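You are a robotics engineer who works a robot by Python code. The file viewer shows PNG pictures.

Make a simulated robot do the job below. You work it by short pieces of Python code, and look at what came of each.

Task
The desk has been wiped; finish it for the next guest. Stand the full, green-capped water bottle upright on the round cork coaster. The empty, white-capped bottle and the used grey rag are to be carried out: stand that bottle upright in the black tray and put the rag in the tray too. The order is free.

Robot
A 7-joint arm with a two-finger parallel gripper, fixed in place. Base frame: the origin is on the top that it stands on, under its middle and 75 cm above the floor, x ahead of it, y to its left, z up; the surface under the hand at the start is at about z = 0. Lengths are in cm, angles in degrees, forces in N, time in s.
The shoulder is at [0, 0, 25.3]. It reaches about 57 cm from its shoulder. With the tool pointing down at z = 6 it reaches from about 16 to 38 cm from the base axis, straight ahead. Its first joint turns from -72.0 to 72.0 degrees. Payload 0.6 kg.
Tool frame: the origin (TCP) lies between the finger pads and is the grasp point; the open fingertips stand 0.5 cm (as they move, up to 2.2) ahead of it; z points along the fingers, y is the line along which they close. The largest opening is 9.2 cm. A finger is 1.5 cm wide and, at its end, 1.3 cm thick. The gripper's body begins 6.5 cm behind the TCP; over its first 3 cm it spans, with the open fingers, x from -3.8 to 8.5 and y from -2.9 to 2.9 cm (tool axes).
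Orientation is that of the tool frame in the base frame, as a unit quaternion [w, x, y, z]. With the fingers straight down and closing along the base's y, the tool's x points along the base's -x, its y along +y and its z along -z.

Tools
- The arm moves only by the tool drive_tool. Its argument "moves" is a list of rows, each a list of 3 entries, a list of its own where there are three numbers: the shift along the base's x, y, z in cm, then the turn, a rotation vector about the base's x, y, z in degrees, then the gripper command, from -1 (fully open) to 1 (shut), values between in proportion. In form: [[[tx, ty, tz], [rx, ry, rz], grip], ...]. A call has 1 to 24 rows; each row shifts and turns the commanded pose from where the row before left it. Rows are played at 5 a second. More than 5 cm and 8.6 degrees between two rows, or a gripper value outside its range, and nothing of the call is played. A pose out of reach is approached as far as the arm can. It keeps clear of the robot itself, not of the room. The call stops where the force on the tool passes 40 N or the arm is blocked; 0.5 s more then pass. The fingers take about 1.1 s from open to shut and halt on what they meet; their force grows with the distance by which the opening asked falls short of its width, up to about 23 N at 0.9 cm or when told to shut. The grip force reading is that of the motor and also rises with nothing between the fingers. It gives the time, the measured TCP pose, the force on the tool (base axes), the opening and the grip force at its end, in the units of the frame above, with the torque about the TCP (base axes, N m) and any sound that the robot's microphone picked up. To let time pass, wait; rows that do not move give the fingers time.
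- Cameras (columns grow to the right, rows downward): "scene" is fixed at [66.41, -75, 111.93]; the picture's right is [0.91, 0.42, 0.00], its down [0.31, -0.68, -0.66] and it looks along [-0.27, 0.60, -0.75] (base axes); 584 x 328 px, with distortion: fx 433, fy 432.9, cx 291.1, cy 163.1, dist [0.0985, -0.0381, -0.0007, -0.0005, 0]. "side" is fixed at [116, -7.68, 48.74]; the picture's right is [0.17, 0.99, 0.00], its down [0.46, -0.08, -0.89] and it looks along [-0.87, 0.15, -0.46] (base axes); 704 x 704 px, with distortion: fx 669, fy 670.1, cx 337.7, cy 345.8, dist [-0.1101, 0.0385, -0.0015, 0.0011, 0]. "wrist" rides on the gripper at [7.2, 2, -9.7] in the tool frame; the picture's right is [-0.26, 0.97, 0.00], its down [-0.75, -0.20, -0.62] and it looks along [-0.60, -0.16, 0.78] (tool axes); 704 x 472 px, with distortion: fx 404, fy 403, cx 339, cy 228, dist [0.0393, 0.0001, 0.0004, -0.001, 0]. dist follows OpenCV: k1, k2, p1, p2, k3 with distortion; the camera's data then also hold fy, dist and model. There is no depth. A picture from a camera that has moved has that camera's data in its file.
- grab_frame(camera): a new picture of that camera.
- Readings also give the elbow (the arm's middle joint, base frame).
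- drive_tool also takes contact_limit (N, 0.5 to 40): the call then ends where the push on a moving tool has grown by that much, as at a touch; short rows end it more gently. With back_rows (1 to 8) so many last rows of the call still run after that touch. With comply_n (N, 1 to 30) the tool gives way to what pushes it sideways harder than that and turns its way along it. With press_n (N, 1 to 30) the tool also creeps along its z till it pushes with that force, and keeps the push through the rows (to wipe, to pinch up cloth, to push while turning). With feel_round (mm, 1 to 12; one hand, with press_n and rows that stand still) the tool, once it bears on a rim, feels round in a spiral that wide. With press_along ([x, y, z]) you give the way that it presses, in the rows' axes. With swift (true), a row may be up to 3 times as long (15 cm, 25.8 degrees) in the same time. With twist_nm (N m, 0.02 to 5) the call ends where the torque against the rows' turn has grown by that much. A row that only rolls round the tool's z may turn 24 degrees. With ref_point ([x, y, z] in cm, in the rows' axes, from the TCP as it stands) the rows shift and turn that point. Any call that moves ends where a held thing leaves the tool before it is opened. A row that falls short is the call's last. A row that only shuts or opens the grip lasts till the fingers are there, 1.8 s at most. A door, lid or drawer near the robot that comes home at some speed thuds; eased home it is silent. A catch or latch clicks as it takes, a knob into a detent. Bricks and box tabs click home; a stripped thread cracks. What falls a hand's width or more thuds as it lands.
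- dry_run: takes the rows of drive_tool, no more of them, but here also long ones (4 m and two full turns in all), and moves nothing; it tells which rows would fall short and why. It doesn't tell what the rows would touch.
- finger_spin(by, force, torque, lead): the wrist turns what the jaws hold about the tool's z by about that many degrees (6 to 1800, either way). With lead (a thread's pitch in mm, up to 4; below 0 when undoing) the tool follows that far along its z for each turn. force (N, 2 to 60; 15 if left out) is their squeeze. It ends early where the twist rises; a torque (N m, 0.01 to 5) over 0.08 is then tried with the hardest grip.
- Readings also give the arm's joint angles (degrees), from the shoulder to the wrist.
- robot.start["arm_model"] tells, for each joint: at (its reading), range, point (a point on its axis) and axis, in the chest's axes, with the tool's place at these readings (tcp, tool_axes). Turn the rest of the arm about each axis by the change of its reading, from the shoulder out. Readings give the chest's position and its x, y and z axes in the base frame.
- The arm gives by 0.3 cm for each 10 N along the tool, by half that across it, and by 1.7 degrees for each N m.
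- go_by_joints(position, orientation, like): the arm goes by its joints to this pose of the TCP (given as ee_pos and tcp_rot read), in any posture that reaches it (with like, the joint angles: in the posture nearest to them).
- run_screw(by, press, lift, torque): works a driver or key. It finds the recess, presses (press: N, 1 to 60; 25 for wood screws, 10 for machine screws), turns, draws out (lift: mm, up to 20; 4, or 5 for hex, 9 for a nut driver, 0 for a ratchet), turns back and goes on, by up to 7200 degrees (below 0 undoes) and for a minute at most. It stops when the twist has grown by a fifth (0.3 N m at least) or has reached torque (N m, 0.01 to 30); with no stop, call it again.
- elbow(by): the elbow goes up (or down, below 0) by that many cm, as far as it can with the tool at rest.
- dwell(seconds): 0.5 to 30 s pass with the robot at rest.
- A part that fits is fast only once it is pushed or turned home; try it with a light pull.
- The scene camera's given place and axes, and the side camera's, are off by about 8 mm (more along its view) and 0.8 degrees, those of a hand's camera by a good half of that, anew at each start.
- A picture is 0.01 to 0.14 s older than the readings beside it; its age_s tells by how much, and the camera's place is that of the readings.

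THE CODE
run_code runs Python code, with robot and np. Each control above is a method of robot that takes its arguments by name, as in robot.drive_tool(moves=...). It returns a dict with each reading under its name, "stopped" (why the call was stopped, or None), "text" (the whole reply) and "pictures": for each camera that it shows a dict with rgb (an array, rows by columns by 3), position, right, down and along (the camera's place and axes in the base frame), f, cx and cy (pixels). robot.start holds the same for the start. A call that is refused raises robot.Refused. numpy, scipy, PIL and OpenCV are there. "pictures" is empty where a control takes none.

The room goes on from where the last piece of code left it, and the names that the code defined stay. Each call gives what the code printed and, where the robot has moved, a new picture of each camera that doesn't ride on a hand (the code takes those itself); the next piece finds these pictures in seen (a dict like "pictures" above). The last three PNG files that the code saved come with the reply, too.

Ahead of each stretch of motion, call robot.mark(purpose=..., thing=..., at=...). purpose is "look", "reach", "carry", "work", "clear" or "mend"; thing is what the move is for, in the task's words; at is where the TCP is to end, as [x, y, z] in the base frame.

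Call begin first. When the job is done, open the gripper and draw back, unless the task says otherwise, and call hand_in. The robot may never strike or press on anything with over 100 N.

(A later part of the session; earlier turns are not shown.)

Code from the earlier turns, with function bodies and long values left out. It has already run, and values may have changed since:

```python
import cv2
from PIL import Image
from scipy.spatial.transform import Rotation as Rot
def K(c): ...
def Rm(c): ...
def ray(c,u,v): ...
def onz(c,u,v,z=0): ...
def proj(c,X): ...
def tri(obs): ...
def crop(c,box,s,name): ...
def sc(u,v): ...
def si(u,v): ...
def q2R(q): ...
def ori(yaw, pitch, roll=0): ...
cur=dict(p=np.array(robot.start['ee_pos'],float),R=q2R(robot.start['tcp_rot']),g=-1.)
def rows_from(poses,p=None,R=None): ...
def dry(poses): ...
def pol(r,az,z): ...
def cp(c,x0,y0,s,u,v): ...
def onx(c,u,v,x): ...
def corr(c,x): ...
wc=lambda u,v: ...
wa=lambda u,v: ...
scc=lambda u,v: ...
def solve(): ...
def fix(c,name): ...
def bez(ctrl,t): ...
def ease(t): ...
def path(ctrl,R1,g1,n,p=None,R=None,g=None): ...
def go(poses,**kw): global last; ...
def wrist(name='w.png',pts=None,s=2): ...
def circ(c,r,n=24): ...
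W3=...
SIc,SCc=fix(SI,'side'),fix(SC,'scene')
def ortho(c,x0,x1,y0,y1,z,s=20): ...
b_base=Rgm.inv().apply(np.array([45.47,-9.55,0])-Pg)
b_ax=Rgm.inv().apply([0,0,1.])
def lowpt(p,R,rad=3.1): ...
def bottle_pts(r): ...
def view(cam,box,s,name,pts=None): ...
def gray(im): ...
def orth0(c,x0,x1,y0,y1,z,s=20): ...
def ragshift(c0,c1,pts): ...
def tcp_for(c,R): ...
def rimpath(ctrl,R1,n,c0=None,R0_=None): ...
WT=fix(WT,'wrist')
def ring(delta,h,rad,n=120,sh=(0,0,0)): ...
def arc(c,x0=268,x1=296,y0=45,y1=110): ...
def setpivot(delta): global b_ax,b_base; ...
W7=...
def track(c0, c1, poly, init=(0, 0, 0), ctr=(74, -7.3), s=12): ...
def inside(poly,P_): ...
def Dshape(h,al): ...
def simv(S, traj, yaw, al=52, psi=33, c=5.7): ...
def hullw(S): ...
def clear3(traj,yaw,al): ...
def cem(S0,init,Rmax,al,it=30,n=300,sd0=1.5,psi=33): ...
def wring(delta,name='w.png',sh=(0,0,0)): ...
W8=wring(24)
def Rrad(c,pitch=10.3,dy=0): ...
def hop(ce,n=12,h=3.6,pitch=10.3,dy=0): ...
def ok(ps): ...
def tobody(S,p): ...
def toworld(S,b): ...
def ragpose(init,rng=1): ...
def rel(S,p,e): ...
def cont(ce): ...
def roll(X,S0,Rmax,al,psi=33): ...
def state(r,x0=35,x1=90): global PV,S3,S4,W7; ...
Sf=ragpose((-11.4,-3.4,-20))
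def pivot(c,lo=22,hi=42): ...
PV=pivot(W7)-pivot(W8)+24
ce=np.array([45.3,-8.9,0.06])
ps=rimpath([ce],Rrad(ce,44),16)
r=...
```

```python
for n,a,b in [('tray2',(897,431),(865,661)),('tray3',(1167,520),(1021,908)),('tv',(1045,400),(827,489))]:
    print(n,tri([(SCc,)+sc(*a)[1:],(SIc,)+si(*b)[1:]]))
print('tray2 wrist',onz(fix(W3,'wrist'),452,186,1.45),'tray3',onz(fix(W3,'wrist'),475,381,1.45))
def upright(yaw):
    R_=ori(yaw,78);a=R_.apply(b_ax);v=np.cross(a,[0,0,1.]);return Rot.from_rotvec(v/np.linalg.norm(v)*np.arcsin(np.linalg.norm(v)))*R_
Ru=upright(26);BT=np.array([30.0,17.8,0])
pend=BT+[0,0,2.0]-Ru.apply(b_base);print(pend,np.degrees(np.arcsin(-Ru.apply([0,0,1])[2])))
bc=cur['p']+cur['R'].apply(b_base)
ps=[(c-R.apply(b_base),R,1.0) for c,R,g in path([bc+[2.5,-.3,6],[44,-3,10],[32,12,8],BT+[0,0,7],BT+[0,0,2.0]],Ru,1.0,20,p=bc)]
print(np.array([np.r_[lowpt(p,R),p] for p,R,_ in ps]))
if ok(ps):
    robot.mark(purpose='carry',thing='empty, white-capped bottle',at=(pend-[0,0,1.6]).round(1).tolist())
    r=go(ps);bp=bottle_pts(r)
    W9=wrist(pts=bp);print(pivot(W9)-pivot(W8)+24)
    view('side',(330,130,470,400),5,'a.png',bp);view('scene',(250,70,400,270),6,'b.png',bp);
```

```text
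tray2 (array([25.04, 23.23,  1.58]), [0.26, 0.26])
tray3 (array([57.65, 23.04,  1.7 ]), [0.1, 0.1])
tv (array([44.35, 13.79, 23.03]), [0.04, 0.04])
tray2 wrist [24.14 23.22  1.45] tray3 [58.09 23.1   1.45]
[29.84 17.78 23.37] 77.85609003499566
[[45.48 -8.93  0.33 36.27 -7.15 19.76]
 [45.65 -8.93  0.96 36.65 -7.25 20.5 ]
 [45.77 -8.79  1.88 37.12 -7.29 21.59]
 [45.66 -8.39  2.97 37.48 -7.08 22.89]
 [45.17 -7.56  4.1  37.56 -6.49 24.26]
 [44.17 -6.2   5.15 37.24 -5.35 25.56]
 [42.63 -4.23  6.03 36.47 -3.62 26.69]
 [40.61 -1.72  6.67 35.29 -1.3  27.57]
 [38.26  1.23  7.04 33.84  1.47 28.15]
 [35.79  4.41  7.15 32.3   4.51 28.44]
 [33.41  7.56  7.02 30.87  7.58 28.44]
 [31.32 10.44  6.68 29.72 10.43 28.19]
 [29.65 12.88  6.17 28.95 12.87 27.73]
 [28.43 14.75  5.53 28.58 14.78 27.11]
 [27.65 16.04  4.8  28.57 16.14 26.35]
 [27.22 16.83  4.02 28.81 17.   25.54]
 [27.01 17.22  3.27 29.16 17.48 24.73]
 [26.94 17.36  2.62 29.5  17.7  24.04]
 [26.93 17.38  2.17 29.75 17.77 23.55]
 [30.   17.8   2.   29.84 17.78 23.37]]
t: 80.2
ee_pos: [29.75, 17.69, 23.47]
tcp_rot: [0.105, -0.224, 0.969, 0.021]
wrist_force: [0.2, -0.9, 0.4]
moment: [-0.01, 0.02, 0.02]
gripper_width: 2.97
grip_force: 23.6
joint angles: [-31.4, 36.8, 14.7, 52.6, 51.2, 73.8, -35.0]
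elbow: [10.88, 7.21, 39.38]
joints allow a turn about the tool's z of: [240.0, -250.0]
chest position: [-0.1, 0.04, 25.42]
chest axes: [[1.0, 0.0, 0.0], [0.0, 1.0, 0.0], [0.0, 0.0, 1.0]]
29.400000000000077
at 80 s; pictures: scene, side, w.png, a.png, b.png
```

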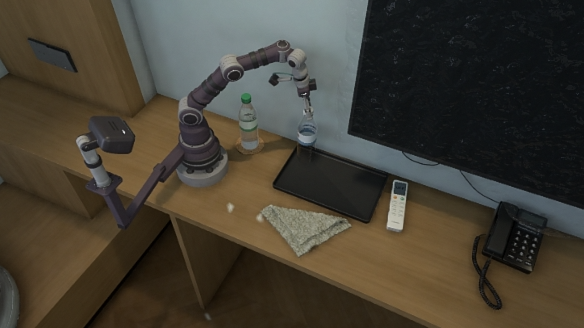

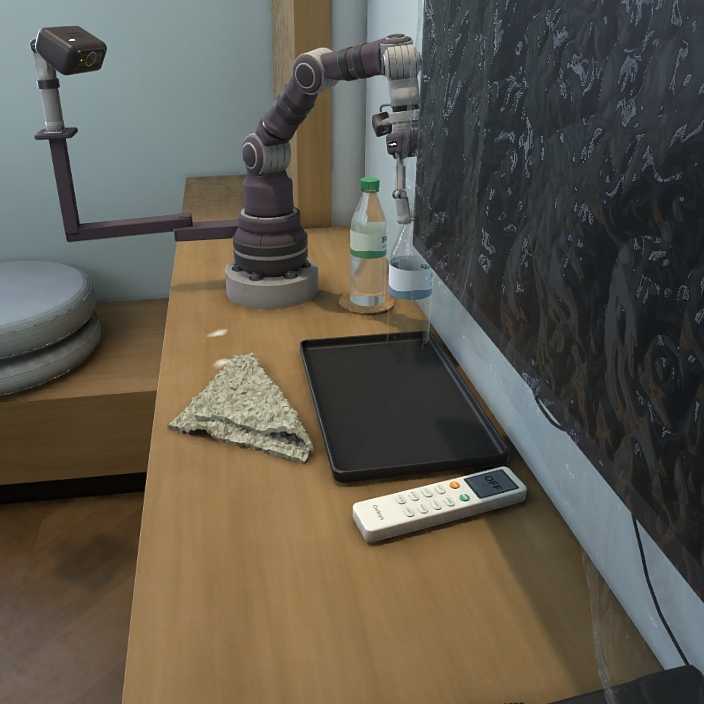

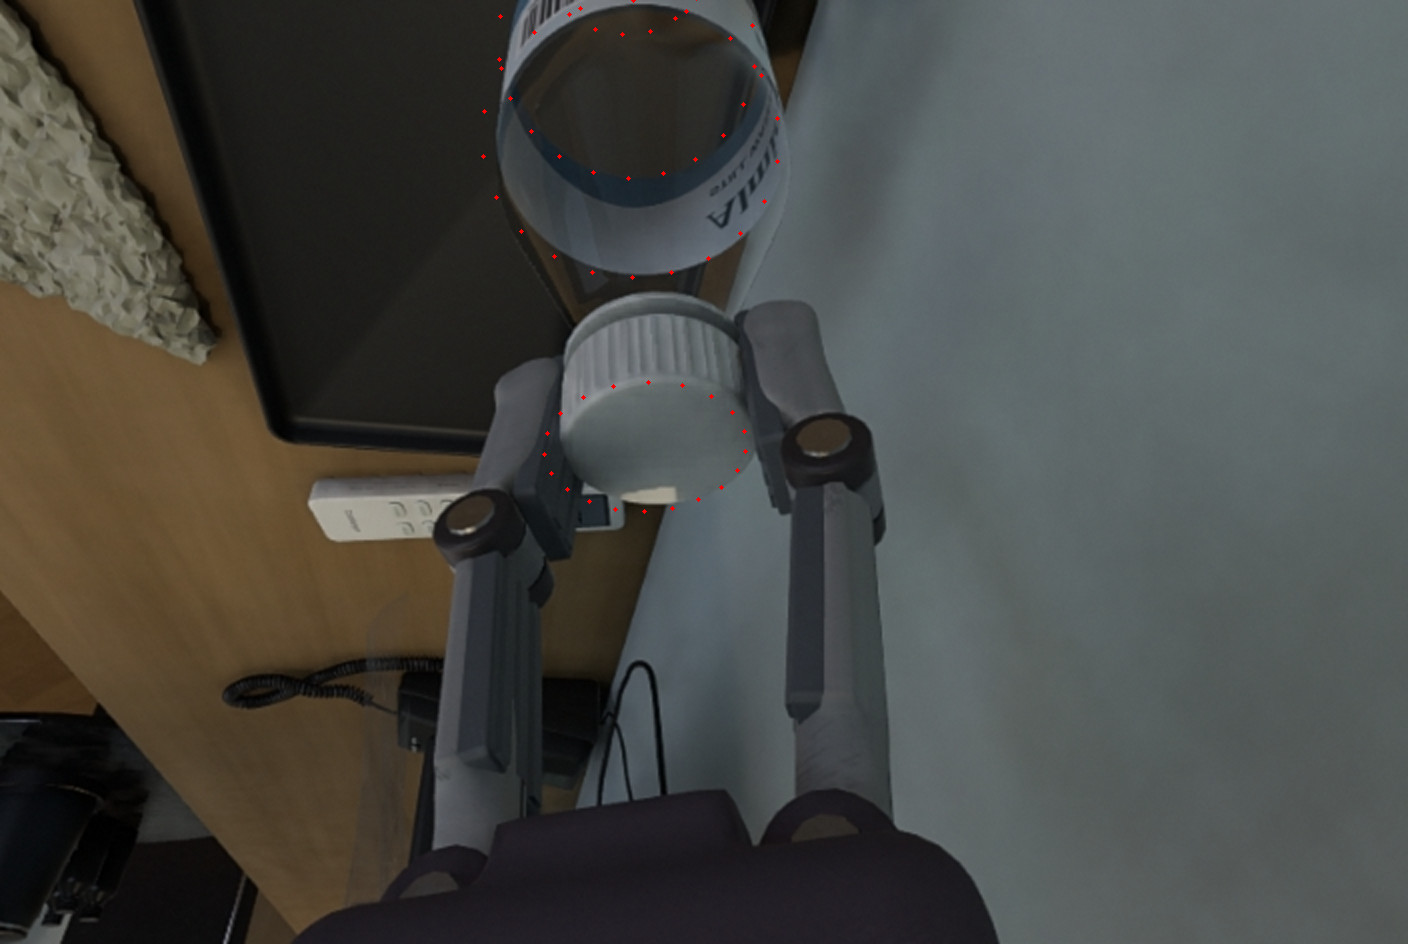

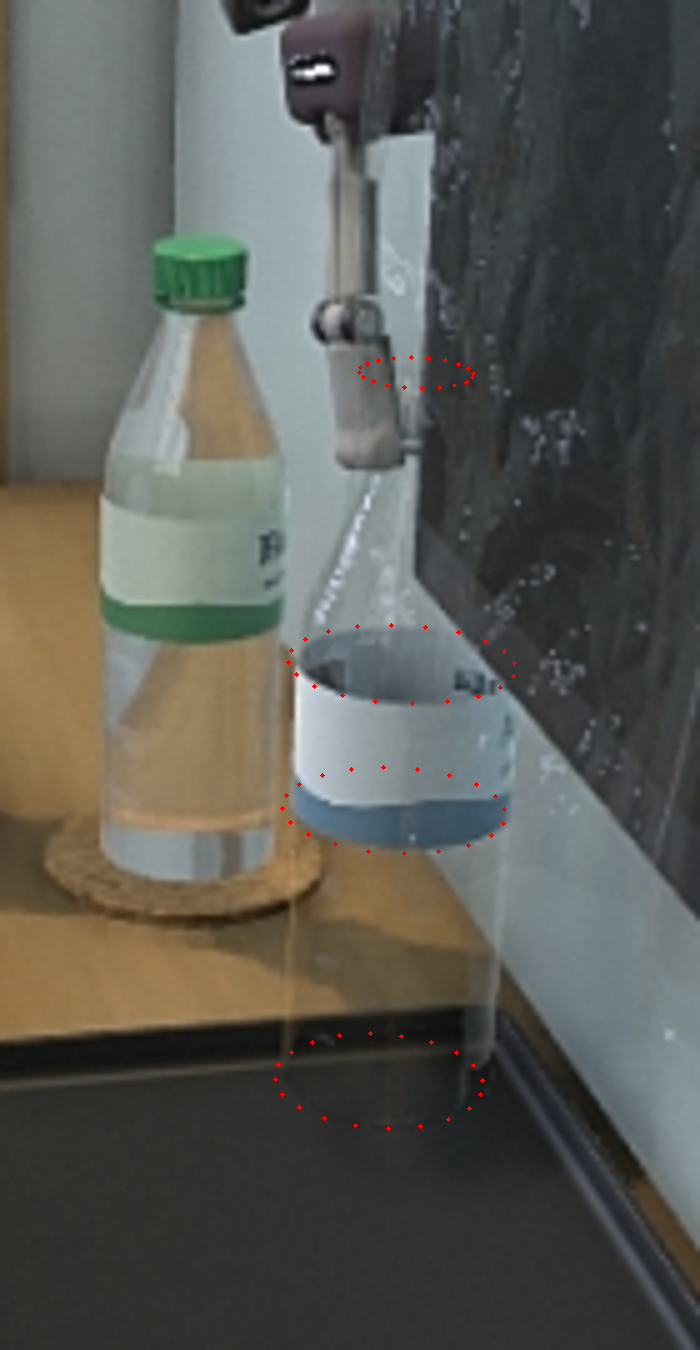

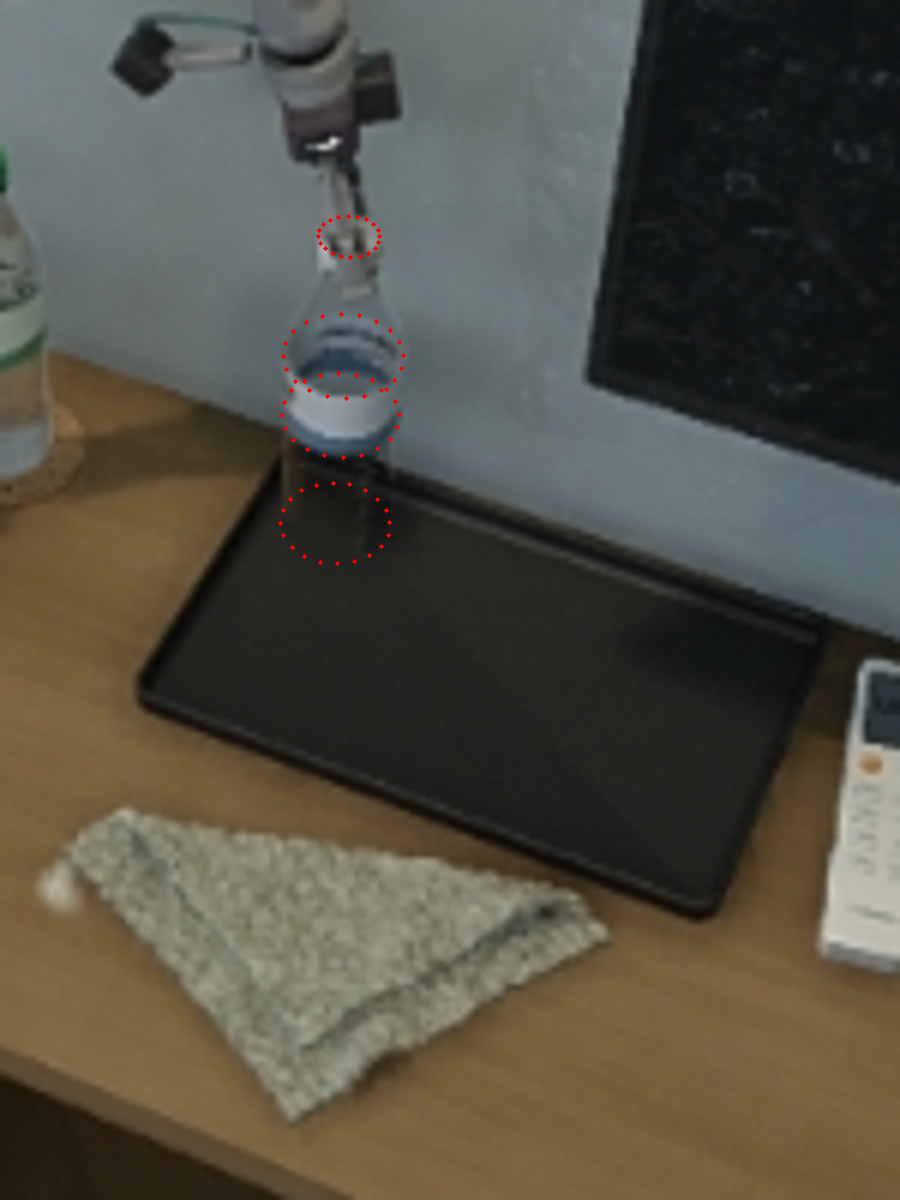

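```python
p0=cur['p'].copy()
ps=[(p0+[0.05,-.1,-d],Ru,1.0) for d in (.4,.8,1.15,1.4,1.55,1.68,1.8,1.92,2.04)]
r=go(ps,contact_limit=2.5)
bp=bottle_pts(r);print(lowpt(np.array(r['ee_pos']),q2R(r['tcp_rot'])),q2R(r['tcp_rot']).apply(b_ax))
view('side',(330,130,470,400),5,'a.png',bp)
S3=fix(robot.grab_frame(camera='side')['pictures']['side'],'side');S4=fix(robot.grab_frame(camera='scene')['pictures']['scene'],'scene')
Image.fromarray(np.hstack([ortho(c,20,62,-21,26,.9) for c in (S3,S4)])).save('b.png')
im=S3['rgb'][100:704,370:704].astype(float);im=np.clip(128+3.5*(im-cv2.GaussianBlur(im,(0,0),6))+.4*(im-128),0,255).astype(np.uint8)
Image.fromarray(cv2.resize(im,None,fx=2,fy=2,interpolation=cv2.INTER_CUBIC)).save('c.png')
```

```text
t: 82.1
ee_pos: [29.82, 17.57, 21.92]
tcp_rot: [0.104, -0.224, 0.969, 0.021]
wrist_force: [-0.3, -0.6, -0.2]
moment: [0.0, -0.02, 0.02]
gripper_width: 2.97
grip_force: 22.6
joint angles: [-26.3, 36.8, 23.3, 57.7, 52.6, 67.3, -34.3]
elbow: [11.31, 6.68, 39.5]
joints allow a turn about the tool's z of: [240.0, -240.0]
chest position: [-0.1, 0.04, 25.42]
chest axes: [[1.0, 0.0, 0.0], [0.0, 1.0, 0.0], [0.0, 0.0, 1.0]]
stopped in row 7: the force on the tool changed by as much as was asked; the commanded pose now lies on the row's line, as far along as the tool got
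[27.98 19.89  0.54] [-0.  0.  1.]
at 82 s; pictures: scene, side, a.png, b.png, c.png
```

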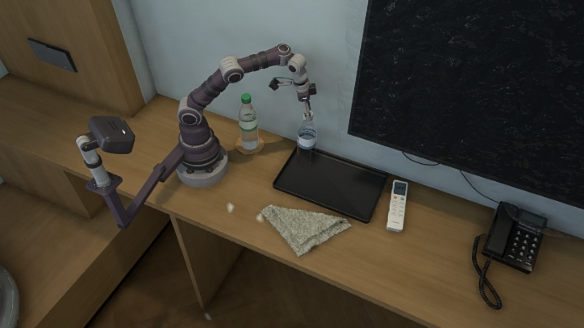

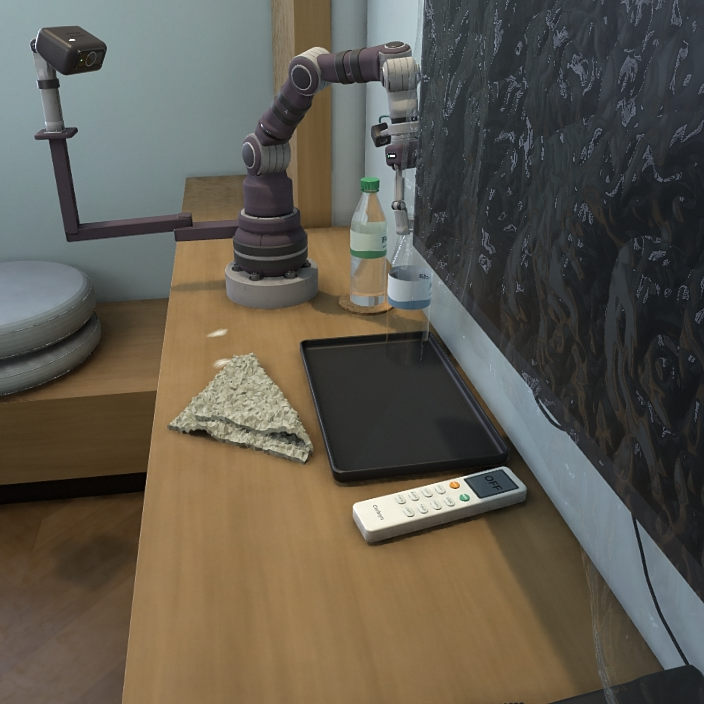

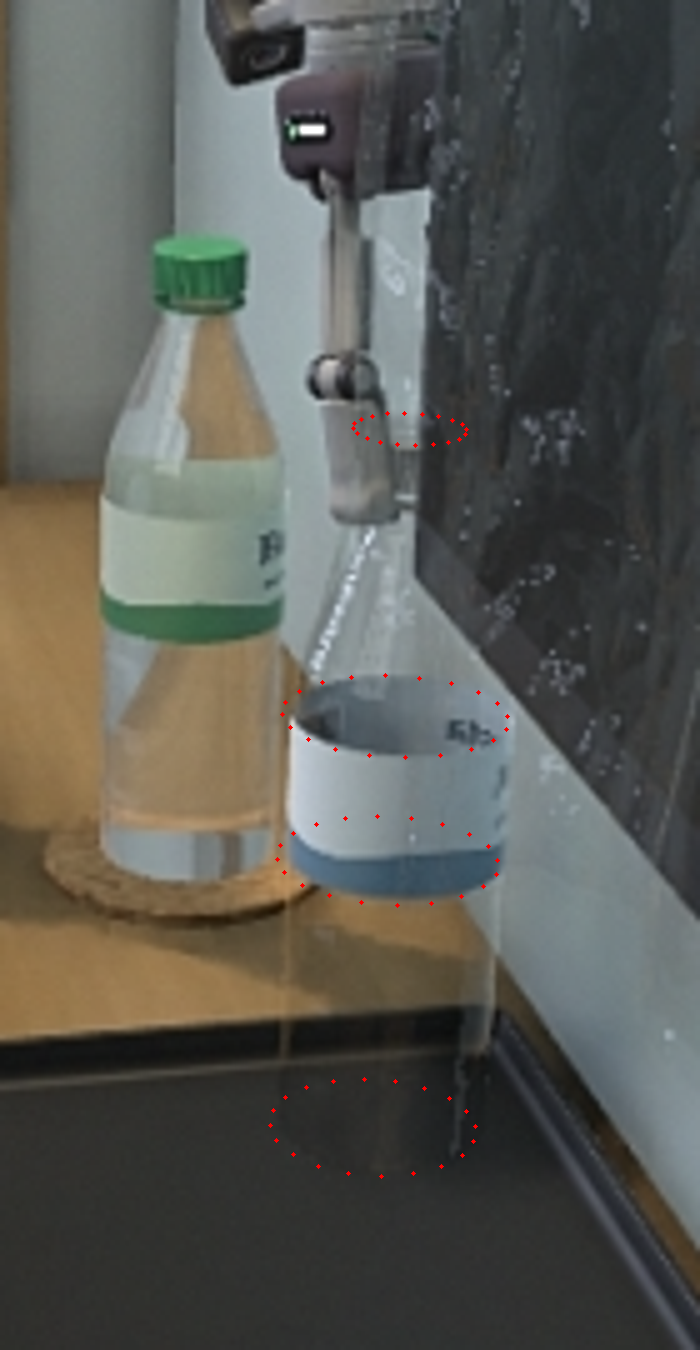

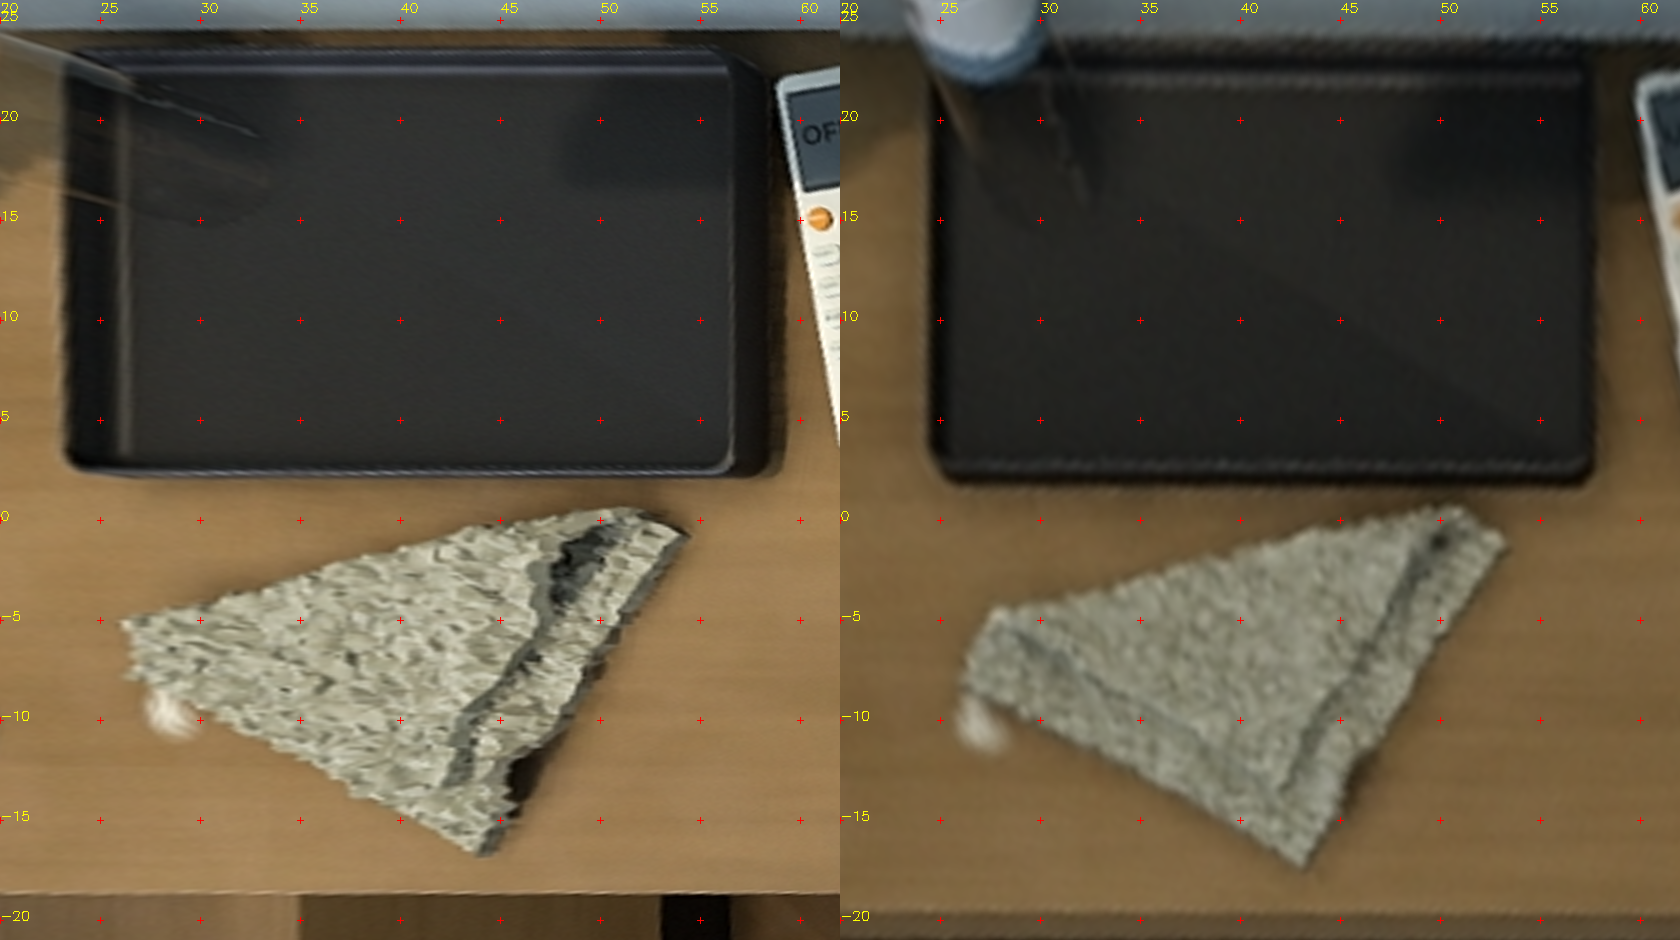

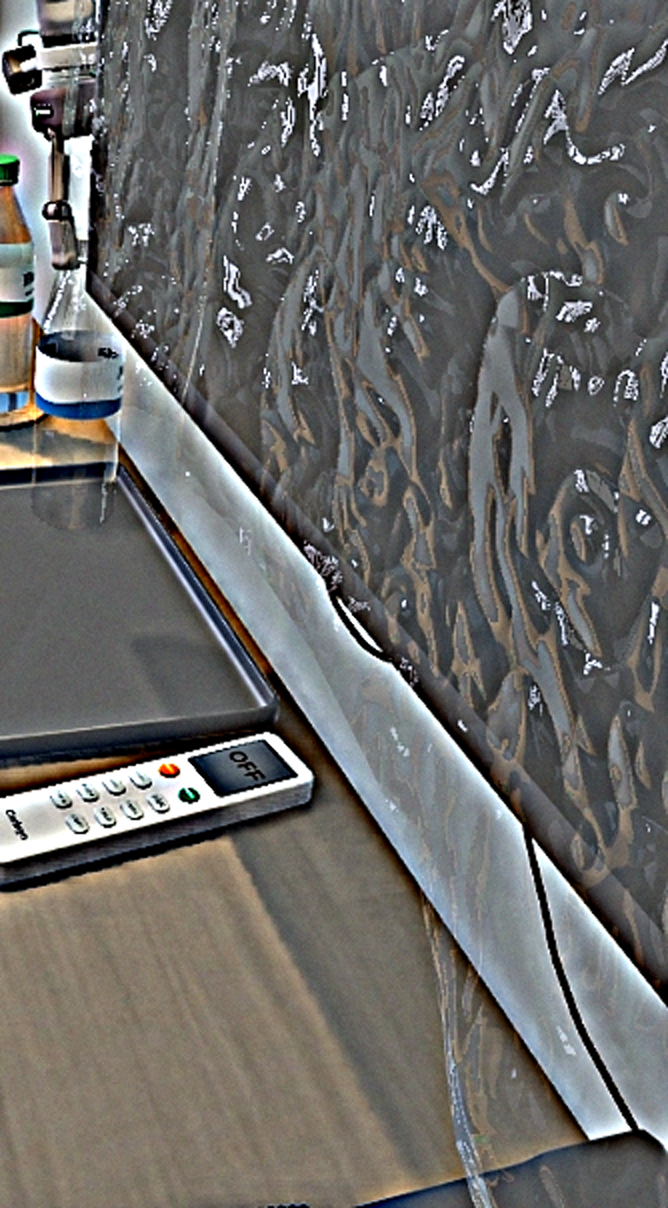

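```python
print('film corner',tri([(SCc,)+sc(1005,425)[1:],(SIc,)+si(790,540)[1:]]))
cur['R']=Ru;p1=cur['p']+[0,0,-.12];zt=Ru.apply([0,0,1])
pu=p1+[-1.2,-.7,5.0]
robot.mark(purpose='clear',thing='empty, white-capped bottle',at=pu.round(1).tolist())
ps=[(p1,Ru,1.0),(p1,Ru,-0.25)]+path([p1+[-.3,-.15,3],pu],Ru,-0.25,5,p=p1,g=-.25)
r=go(ps)
def tipz(w): 
    lat=3.8-(9.2-w)/2;return .5+np.sqrt(5.1**2-lat**2)-np.sqrt(5.1**2-3.8**2)
Rc=ori(-8,75);zc=Rc.apply([0,0,1]);TIP=np.array([38.0,-6.55,0.3])
pre=TIP-zc*tipz(9.2)+[0,0,3.5]
ps=path([[27,8,28.5],[33,-6,25],pre+[-.5,0,7],pre],Rc,-1,18)
print(np.array([p for p,_,_ in ps])[:9])
if ok(ps) and not r['stopped']:
    robot.mark(purpose='reach',thing='used grey rag',at=(pre-[0,0,3.5]).round(1).tolist())
    r=go(ps)
    def tips(r):
        p=np.array(r['ee_pos']);R=q2R(r['tcp_rot']);w=r['gripper_width']
        return np.array([p+R.apply([a,b*w/2,tipz(w)]) for b in(-1,1) for a in(-.75,.75)])
    tp_=tips(r);print(tp_);dn=tp_.copy();dn[:,2]=.5
    W10=wrist(pts=np.vstack([tp_,dn]))
    view('side',(140,160,470,490),3,'a.png',np.vstack([tp_,dn]));
```

```text
film corner (array([40.98, 12.73, 18.81]), [0.22, 0.22])
t: 84.5
ee_pos: [28.76, 16.77, 26.66]
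tcp_rot: [0.104, -0.224, 0.969, 0.021]
wrist_force: [-0.5, -0.6, 0.4]
moment: [0.03, -0.02, 0.0]
gripper_width: 5.75
grip_force: 0.1
joint angles: [-36.8, 32.2, 2.6, 50.1, 47.6, 83.9, -35.0]
elbow: [9.62, 7.14, 40.6]
joints allow a turn about the tool's z of: [240.0, -250.0]
chest position: [-0.1, 0.04, 25.42]
chest axes: [[1.0, 0.0, 0.0], [0.0, 1.0, 0.0], [0.0, 0.0, 1.0]]
[[28.57 16.55 26.86]
 [28.45 15.62 27.  ]
 [28.38 14.1  27.13]
 [28.46 12.04 27.13]
 [28.78  9.54 26.87]
 [29.4   6.76 26.22]
 [30.29  3.89 25.08]
 [31.4   1.16 23.42]
 [32.62 -1.24 21.26]]
t: 88.6
ee_pos: [37.85, -6.62, 4.37]
tcp_rot: [0.129, 0.067, 0.989, -0.01]
wrist_force: [0.0, 0.2, 0.7]
moment: [0.01, 0.0, 0.01]
gripper_width: 9.13
grip_force: 0.1
joint angles: [24.7, 67.5, 38.6, 64.1, 39.7, 28.9, -32.1]
elbow: [17.04, -6.44, 31.21]
joints allow a turn about the tool's z of: [250.0, -240.0]
chest position: [-0.1, 0.04, 25.42]
chest axes: [[1.0, 0.0, 0.0], [0.0, 1.0, 0.0], [0.0, 0.0, 1.0]]
[[ 38.09 -11.26   4.05]
 [ 36.65 -11.07   3.67]
 [ 39.32  -2.21   4.03]
 [ 37.89  -2.02   3.65]]
at 89 s; pictures: scene, side, w.png, a.png
```

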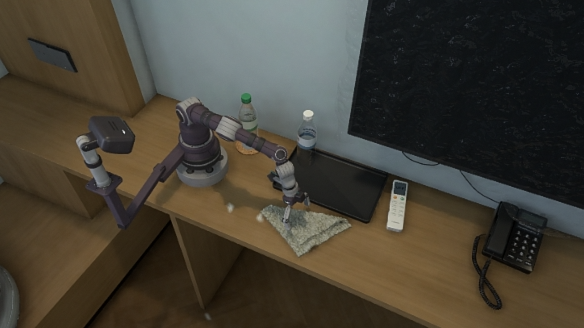

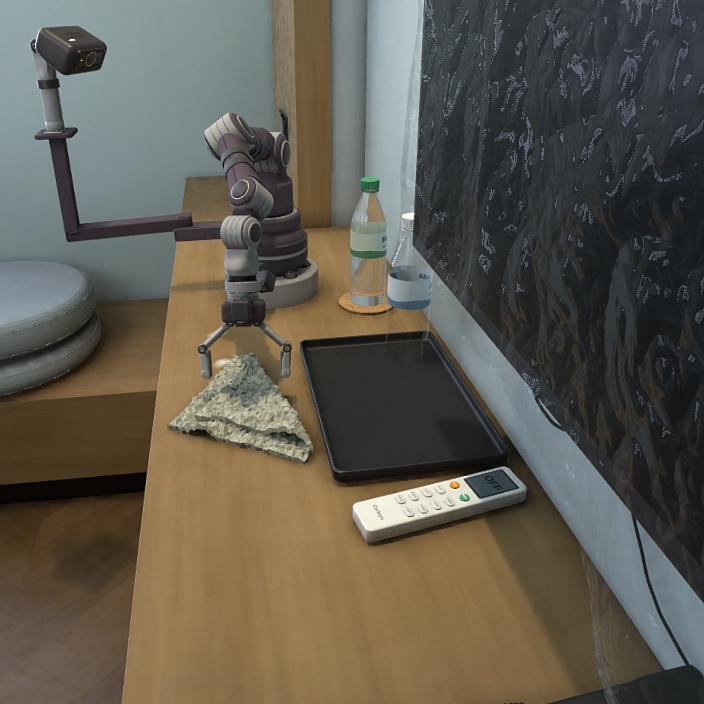

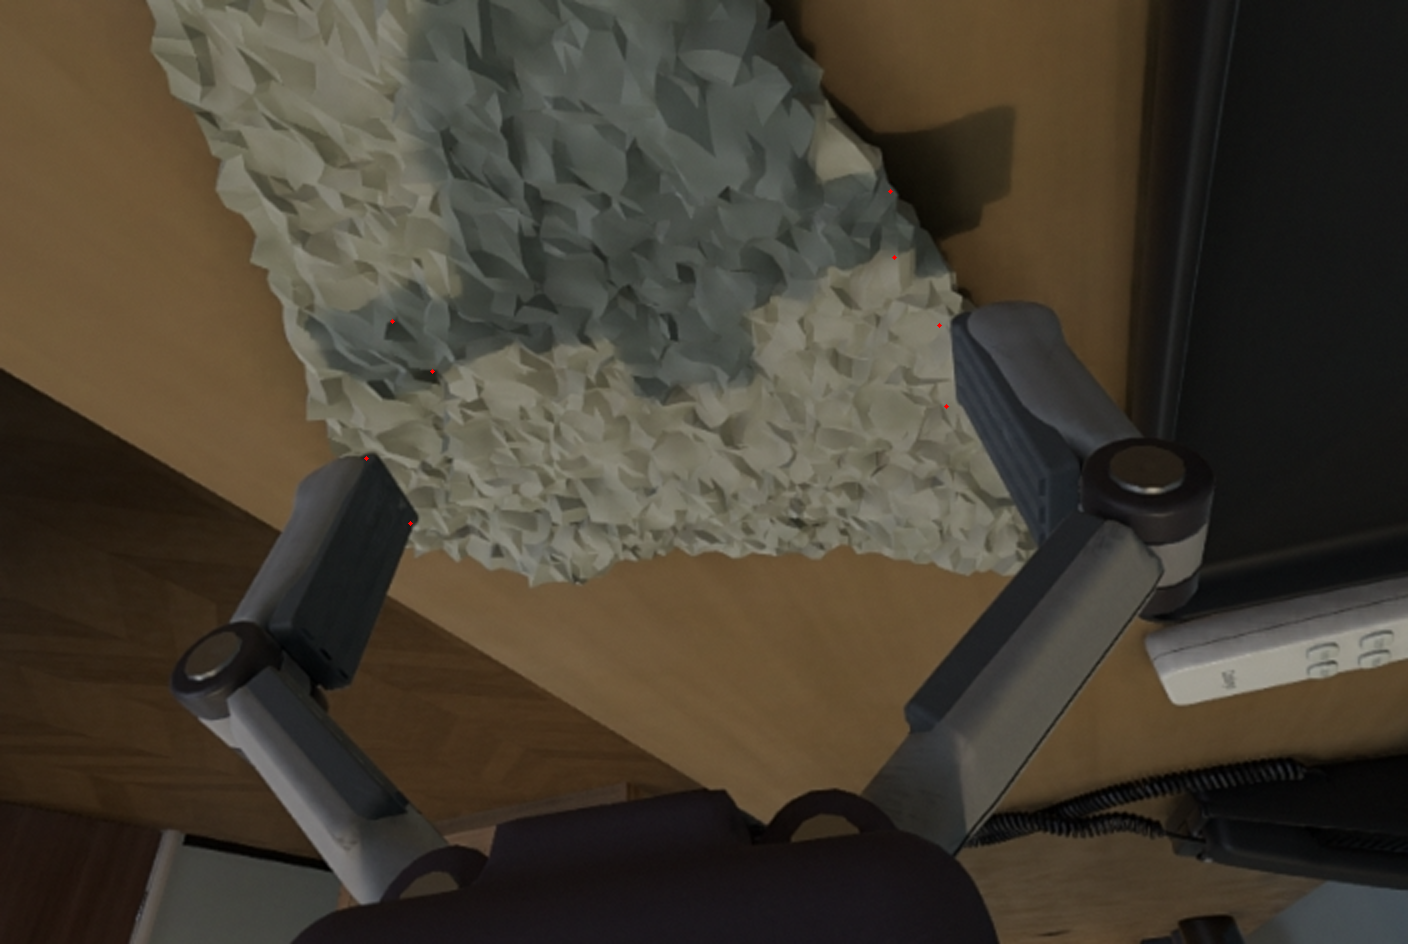

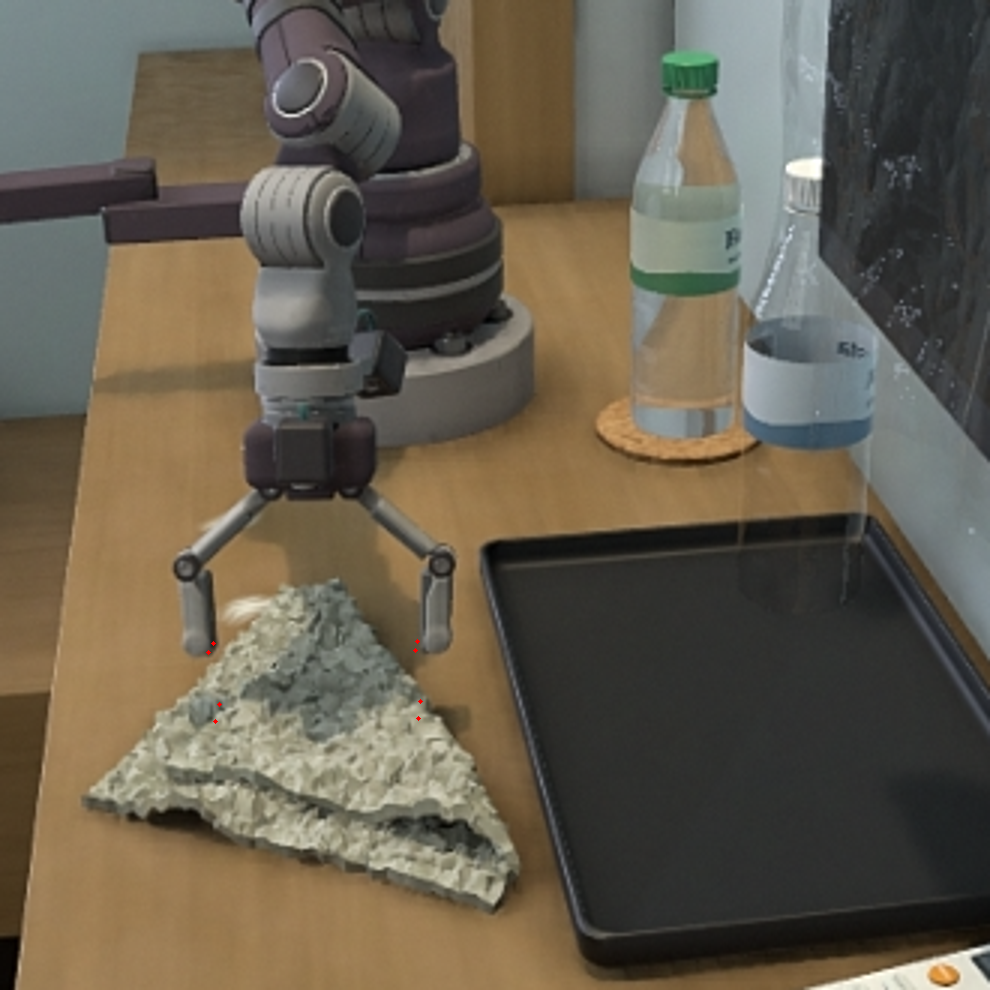

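```python
TIP=np.array([37.9,-6.5,0.27])
pg=TIP-zc*tipz(9.2)
ps=path([pg],Rc,-1,6)
ws=[8.7,8.2,7.6,6.9,6.1,5.2,4.2,3.1,2.0,0.9,0]
prev=9.2
for w in ws:
    ps.append((TIP-zc*(.35*tipz(w)+.65*tipz(prev)),Rc,1-2*w/9.2));prev=w
ps+=[ps[-1]]*3
r=go(ps)
tp_=tips(r);print(tp_)
W11=wrist(s=1)
view('side',(140,240,380,490),4,'a.png');view('scene',(240,150,380,270),7,'b.png');
```

```text
t: 94.2
ee_pos: [37.37, -6.58, 2.49]
tcp_rot: [0.131, 0.07, 0.989, -0.009]
wrist_force: [-0.7, -1.1, 7.1]
mean force: [-0.23, -0.52, 5.7]
moment: [-0.1, 0.02, -0.01]
gripper_width: 1.47
grip_force: 19.4
joint angles: [25.8, 69.5, 38.2, 66.8, 37.4, 25.1, -30.5]
elbow: [17.1, -6.73, 30.4]
joints allow a turn about the tool's z of: [250.0, -240.0]
chest position: [-0.1, 0.04, 25.42]
chest axes: [[1.0, 0.0, 0.0001], [0.0, 1.0, 0.0], [-0.0001, 0.0, 1.0]]
[[38.55 -7.49  0.56]
 [37.12 -7.29  0.17]
 [38.76 -6.03  0.56]
 [37.32 -5.83  0.17]]
at 94 s; pictures: scene, side, w.png, a.png, b.png
```

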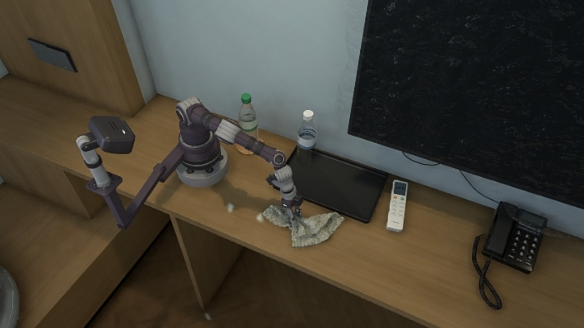

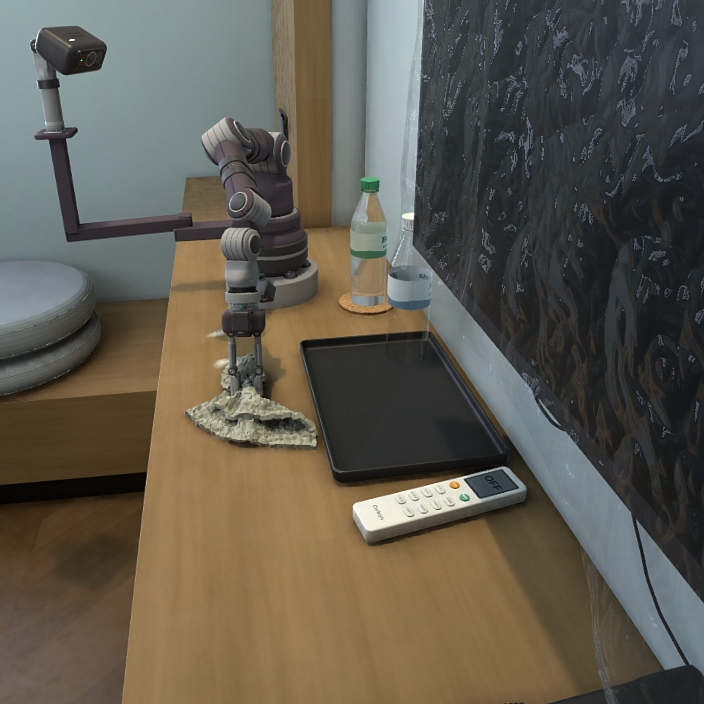

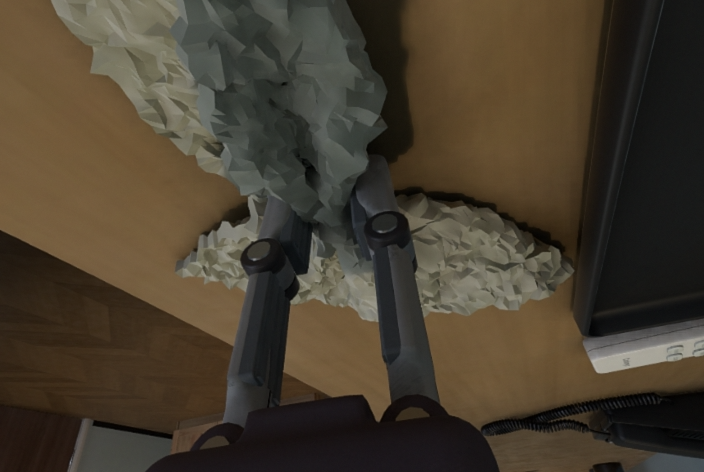

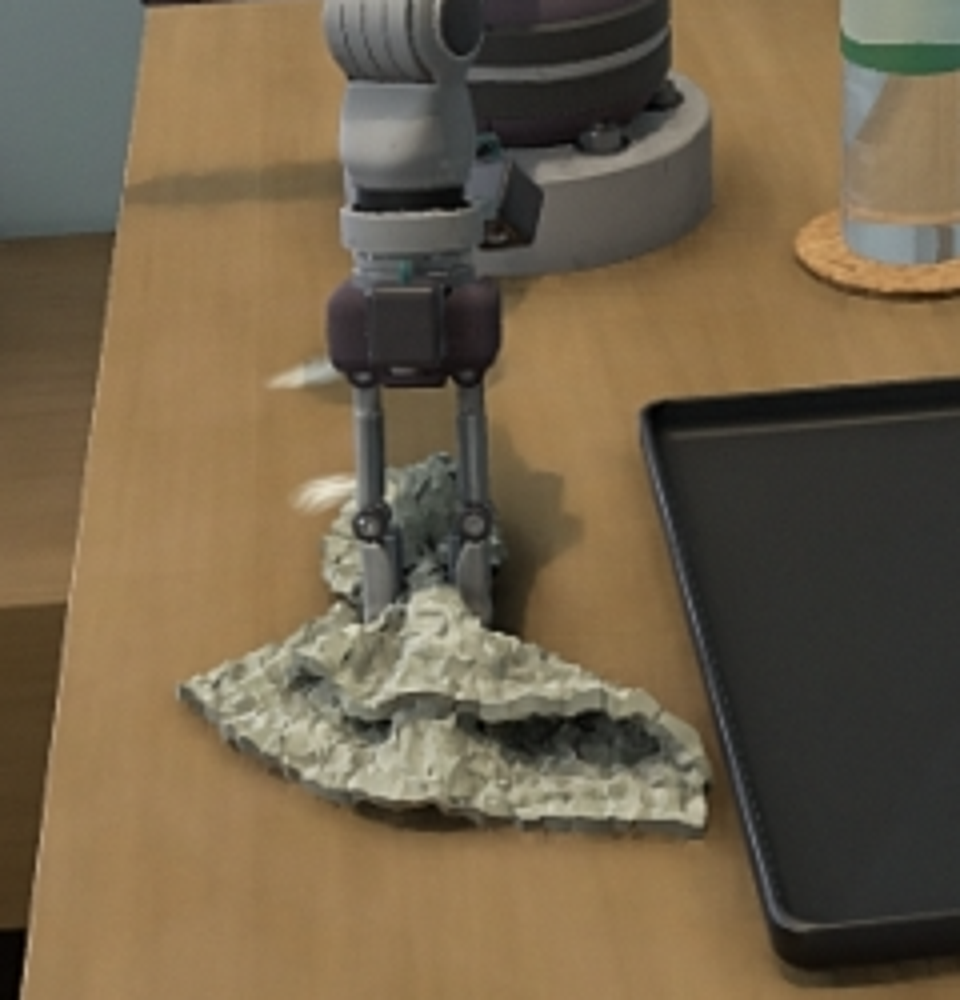

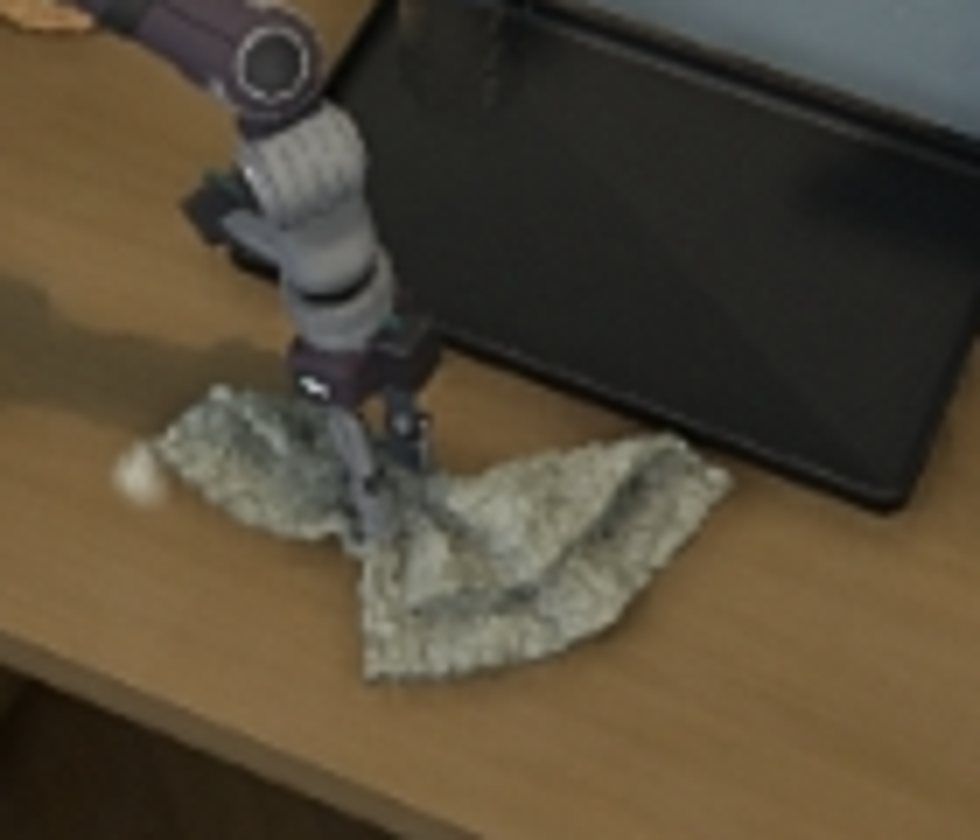

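```python
p0=cur['p'].copy();Rp=ori(13,72)
ps=path([p0+[0,0,11],[39,-3,18],[40.5,7.5,15.5]],Rp,1.0,15)
if ok(ps):
    robot.mark(purpose='carry',thing='used grey rag',at=[41.5,10.5,3.6])
    r=go(ps)
    W11=wrist(s=1)
    S5=view('side',(240,160,540,500),3,'a.png');S6=view('scene',(260,90,400,240),7,'b.png');
```

```text
t: 97.6
ee_pos: [40.45, 7.51, 15.52]
tcp_rot: [0.156, -0.111, 0.981, 0.019]
wrist_force: [-0.1, -0.1, 0.0]
moment: [-0.01, 0.02, -0.13]
gripper_width: 1.44
grip_force: 18.3
joint angles: [-7.5, 59.2, 23.8, 37.2, 44.5, 58.6, -39.7]
elbow: [17.0, 3.07, 33.35]
joints allow a turn about the tool's z of: [220.0, -220.0]
chest position: [-0.1, 0.04, 25.42]
chest axes: [[1.0, 0.0, 0.0], [0.0, 1.0, 0.0], [0.0, 0.0, 1.0]]
at 98 s; pictures: scene, side, w.png, a.png, b.png
```

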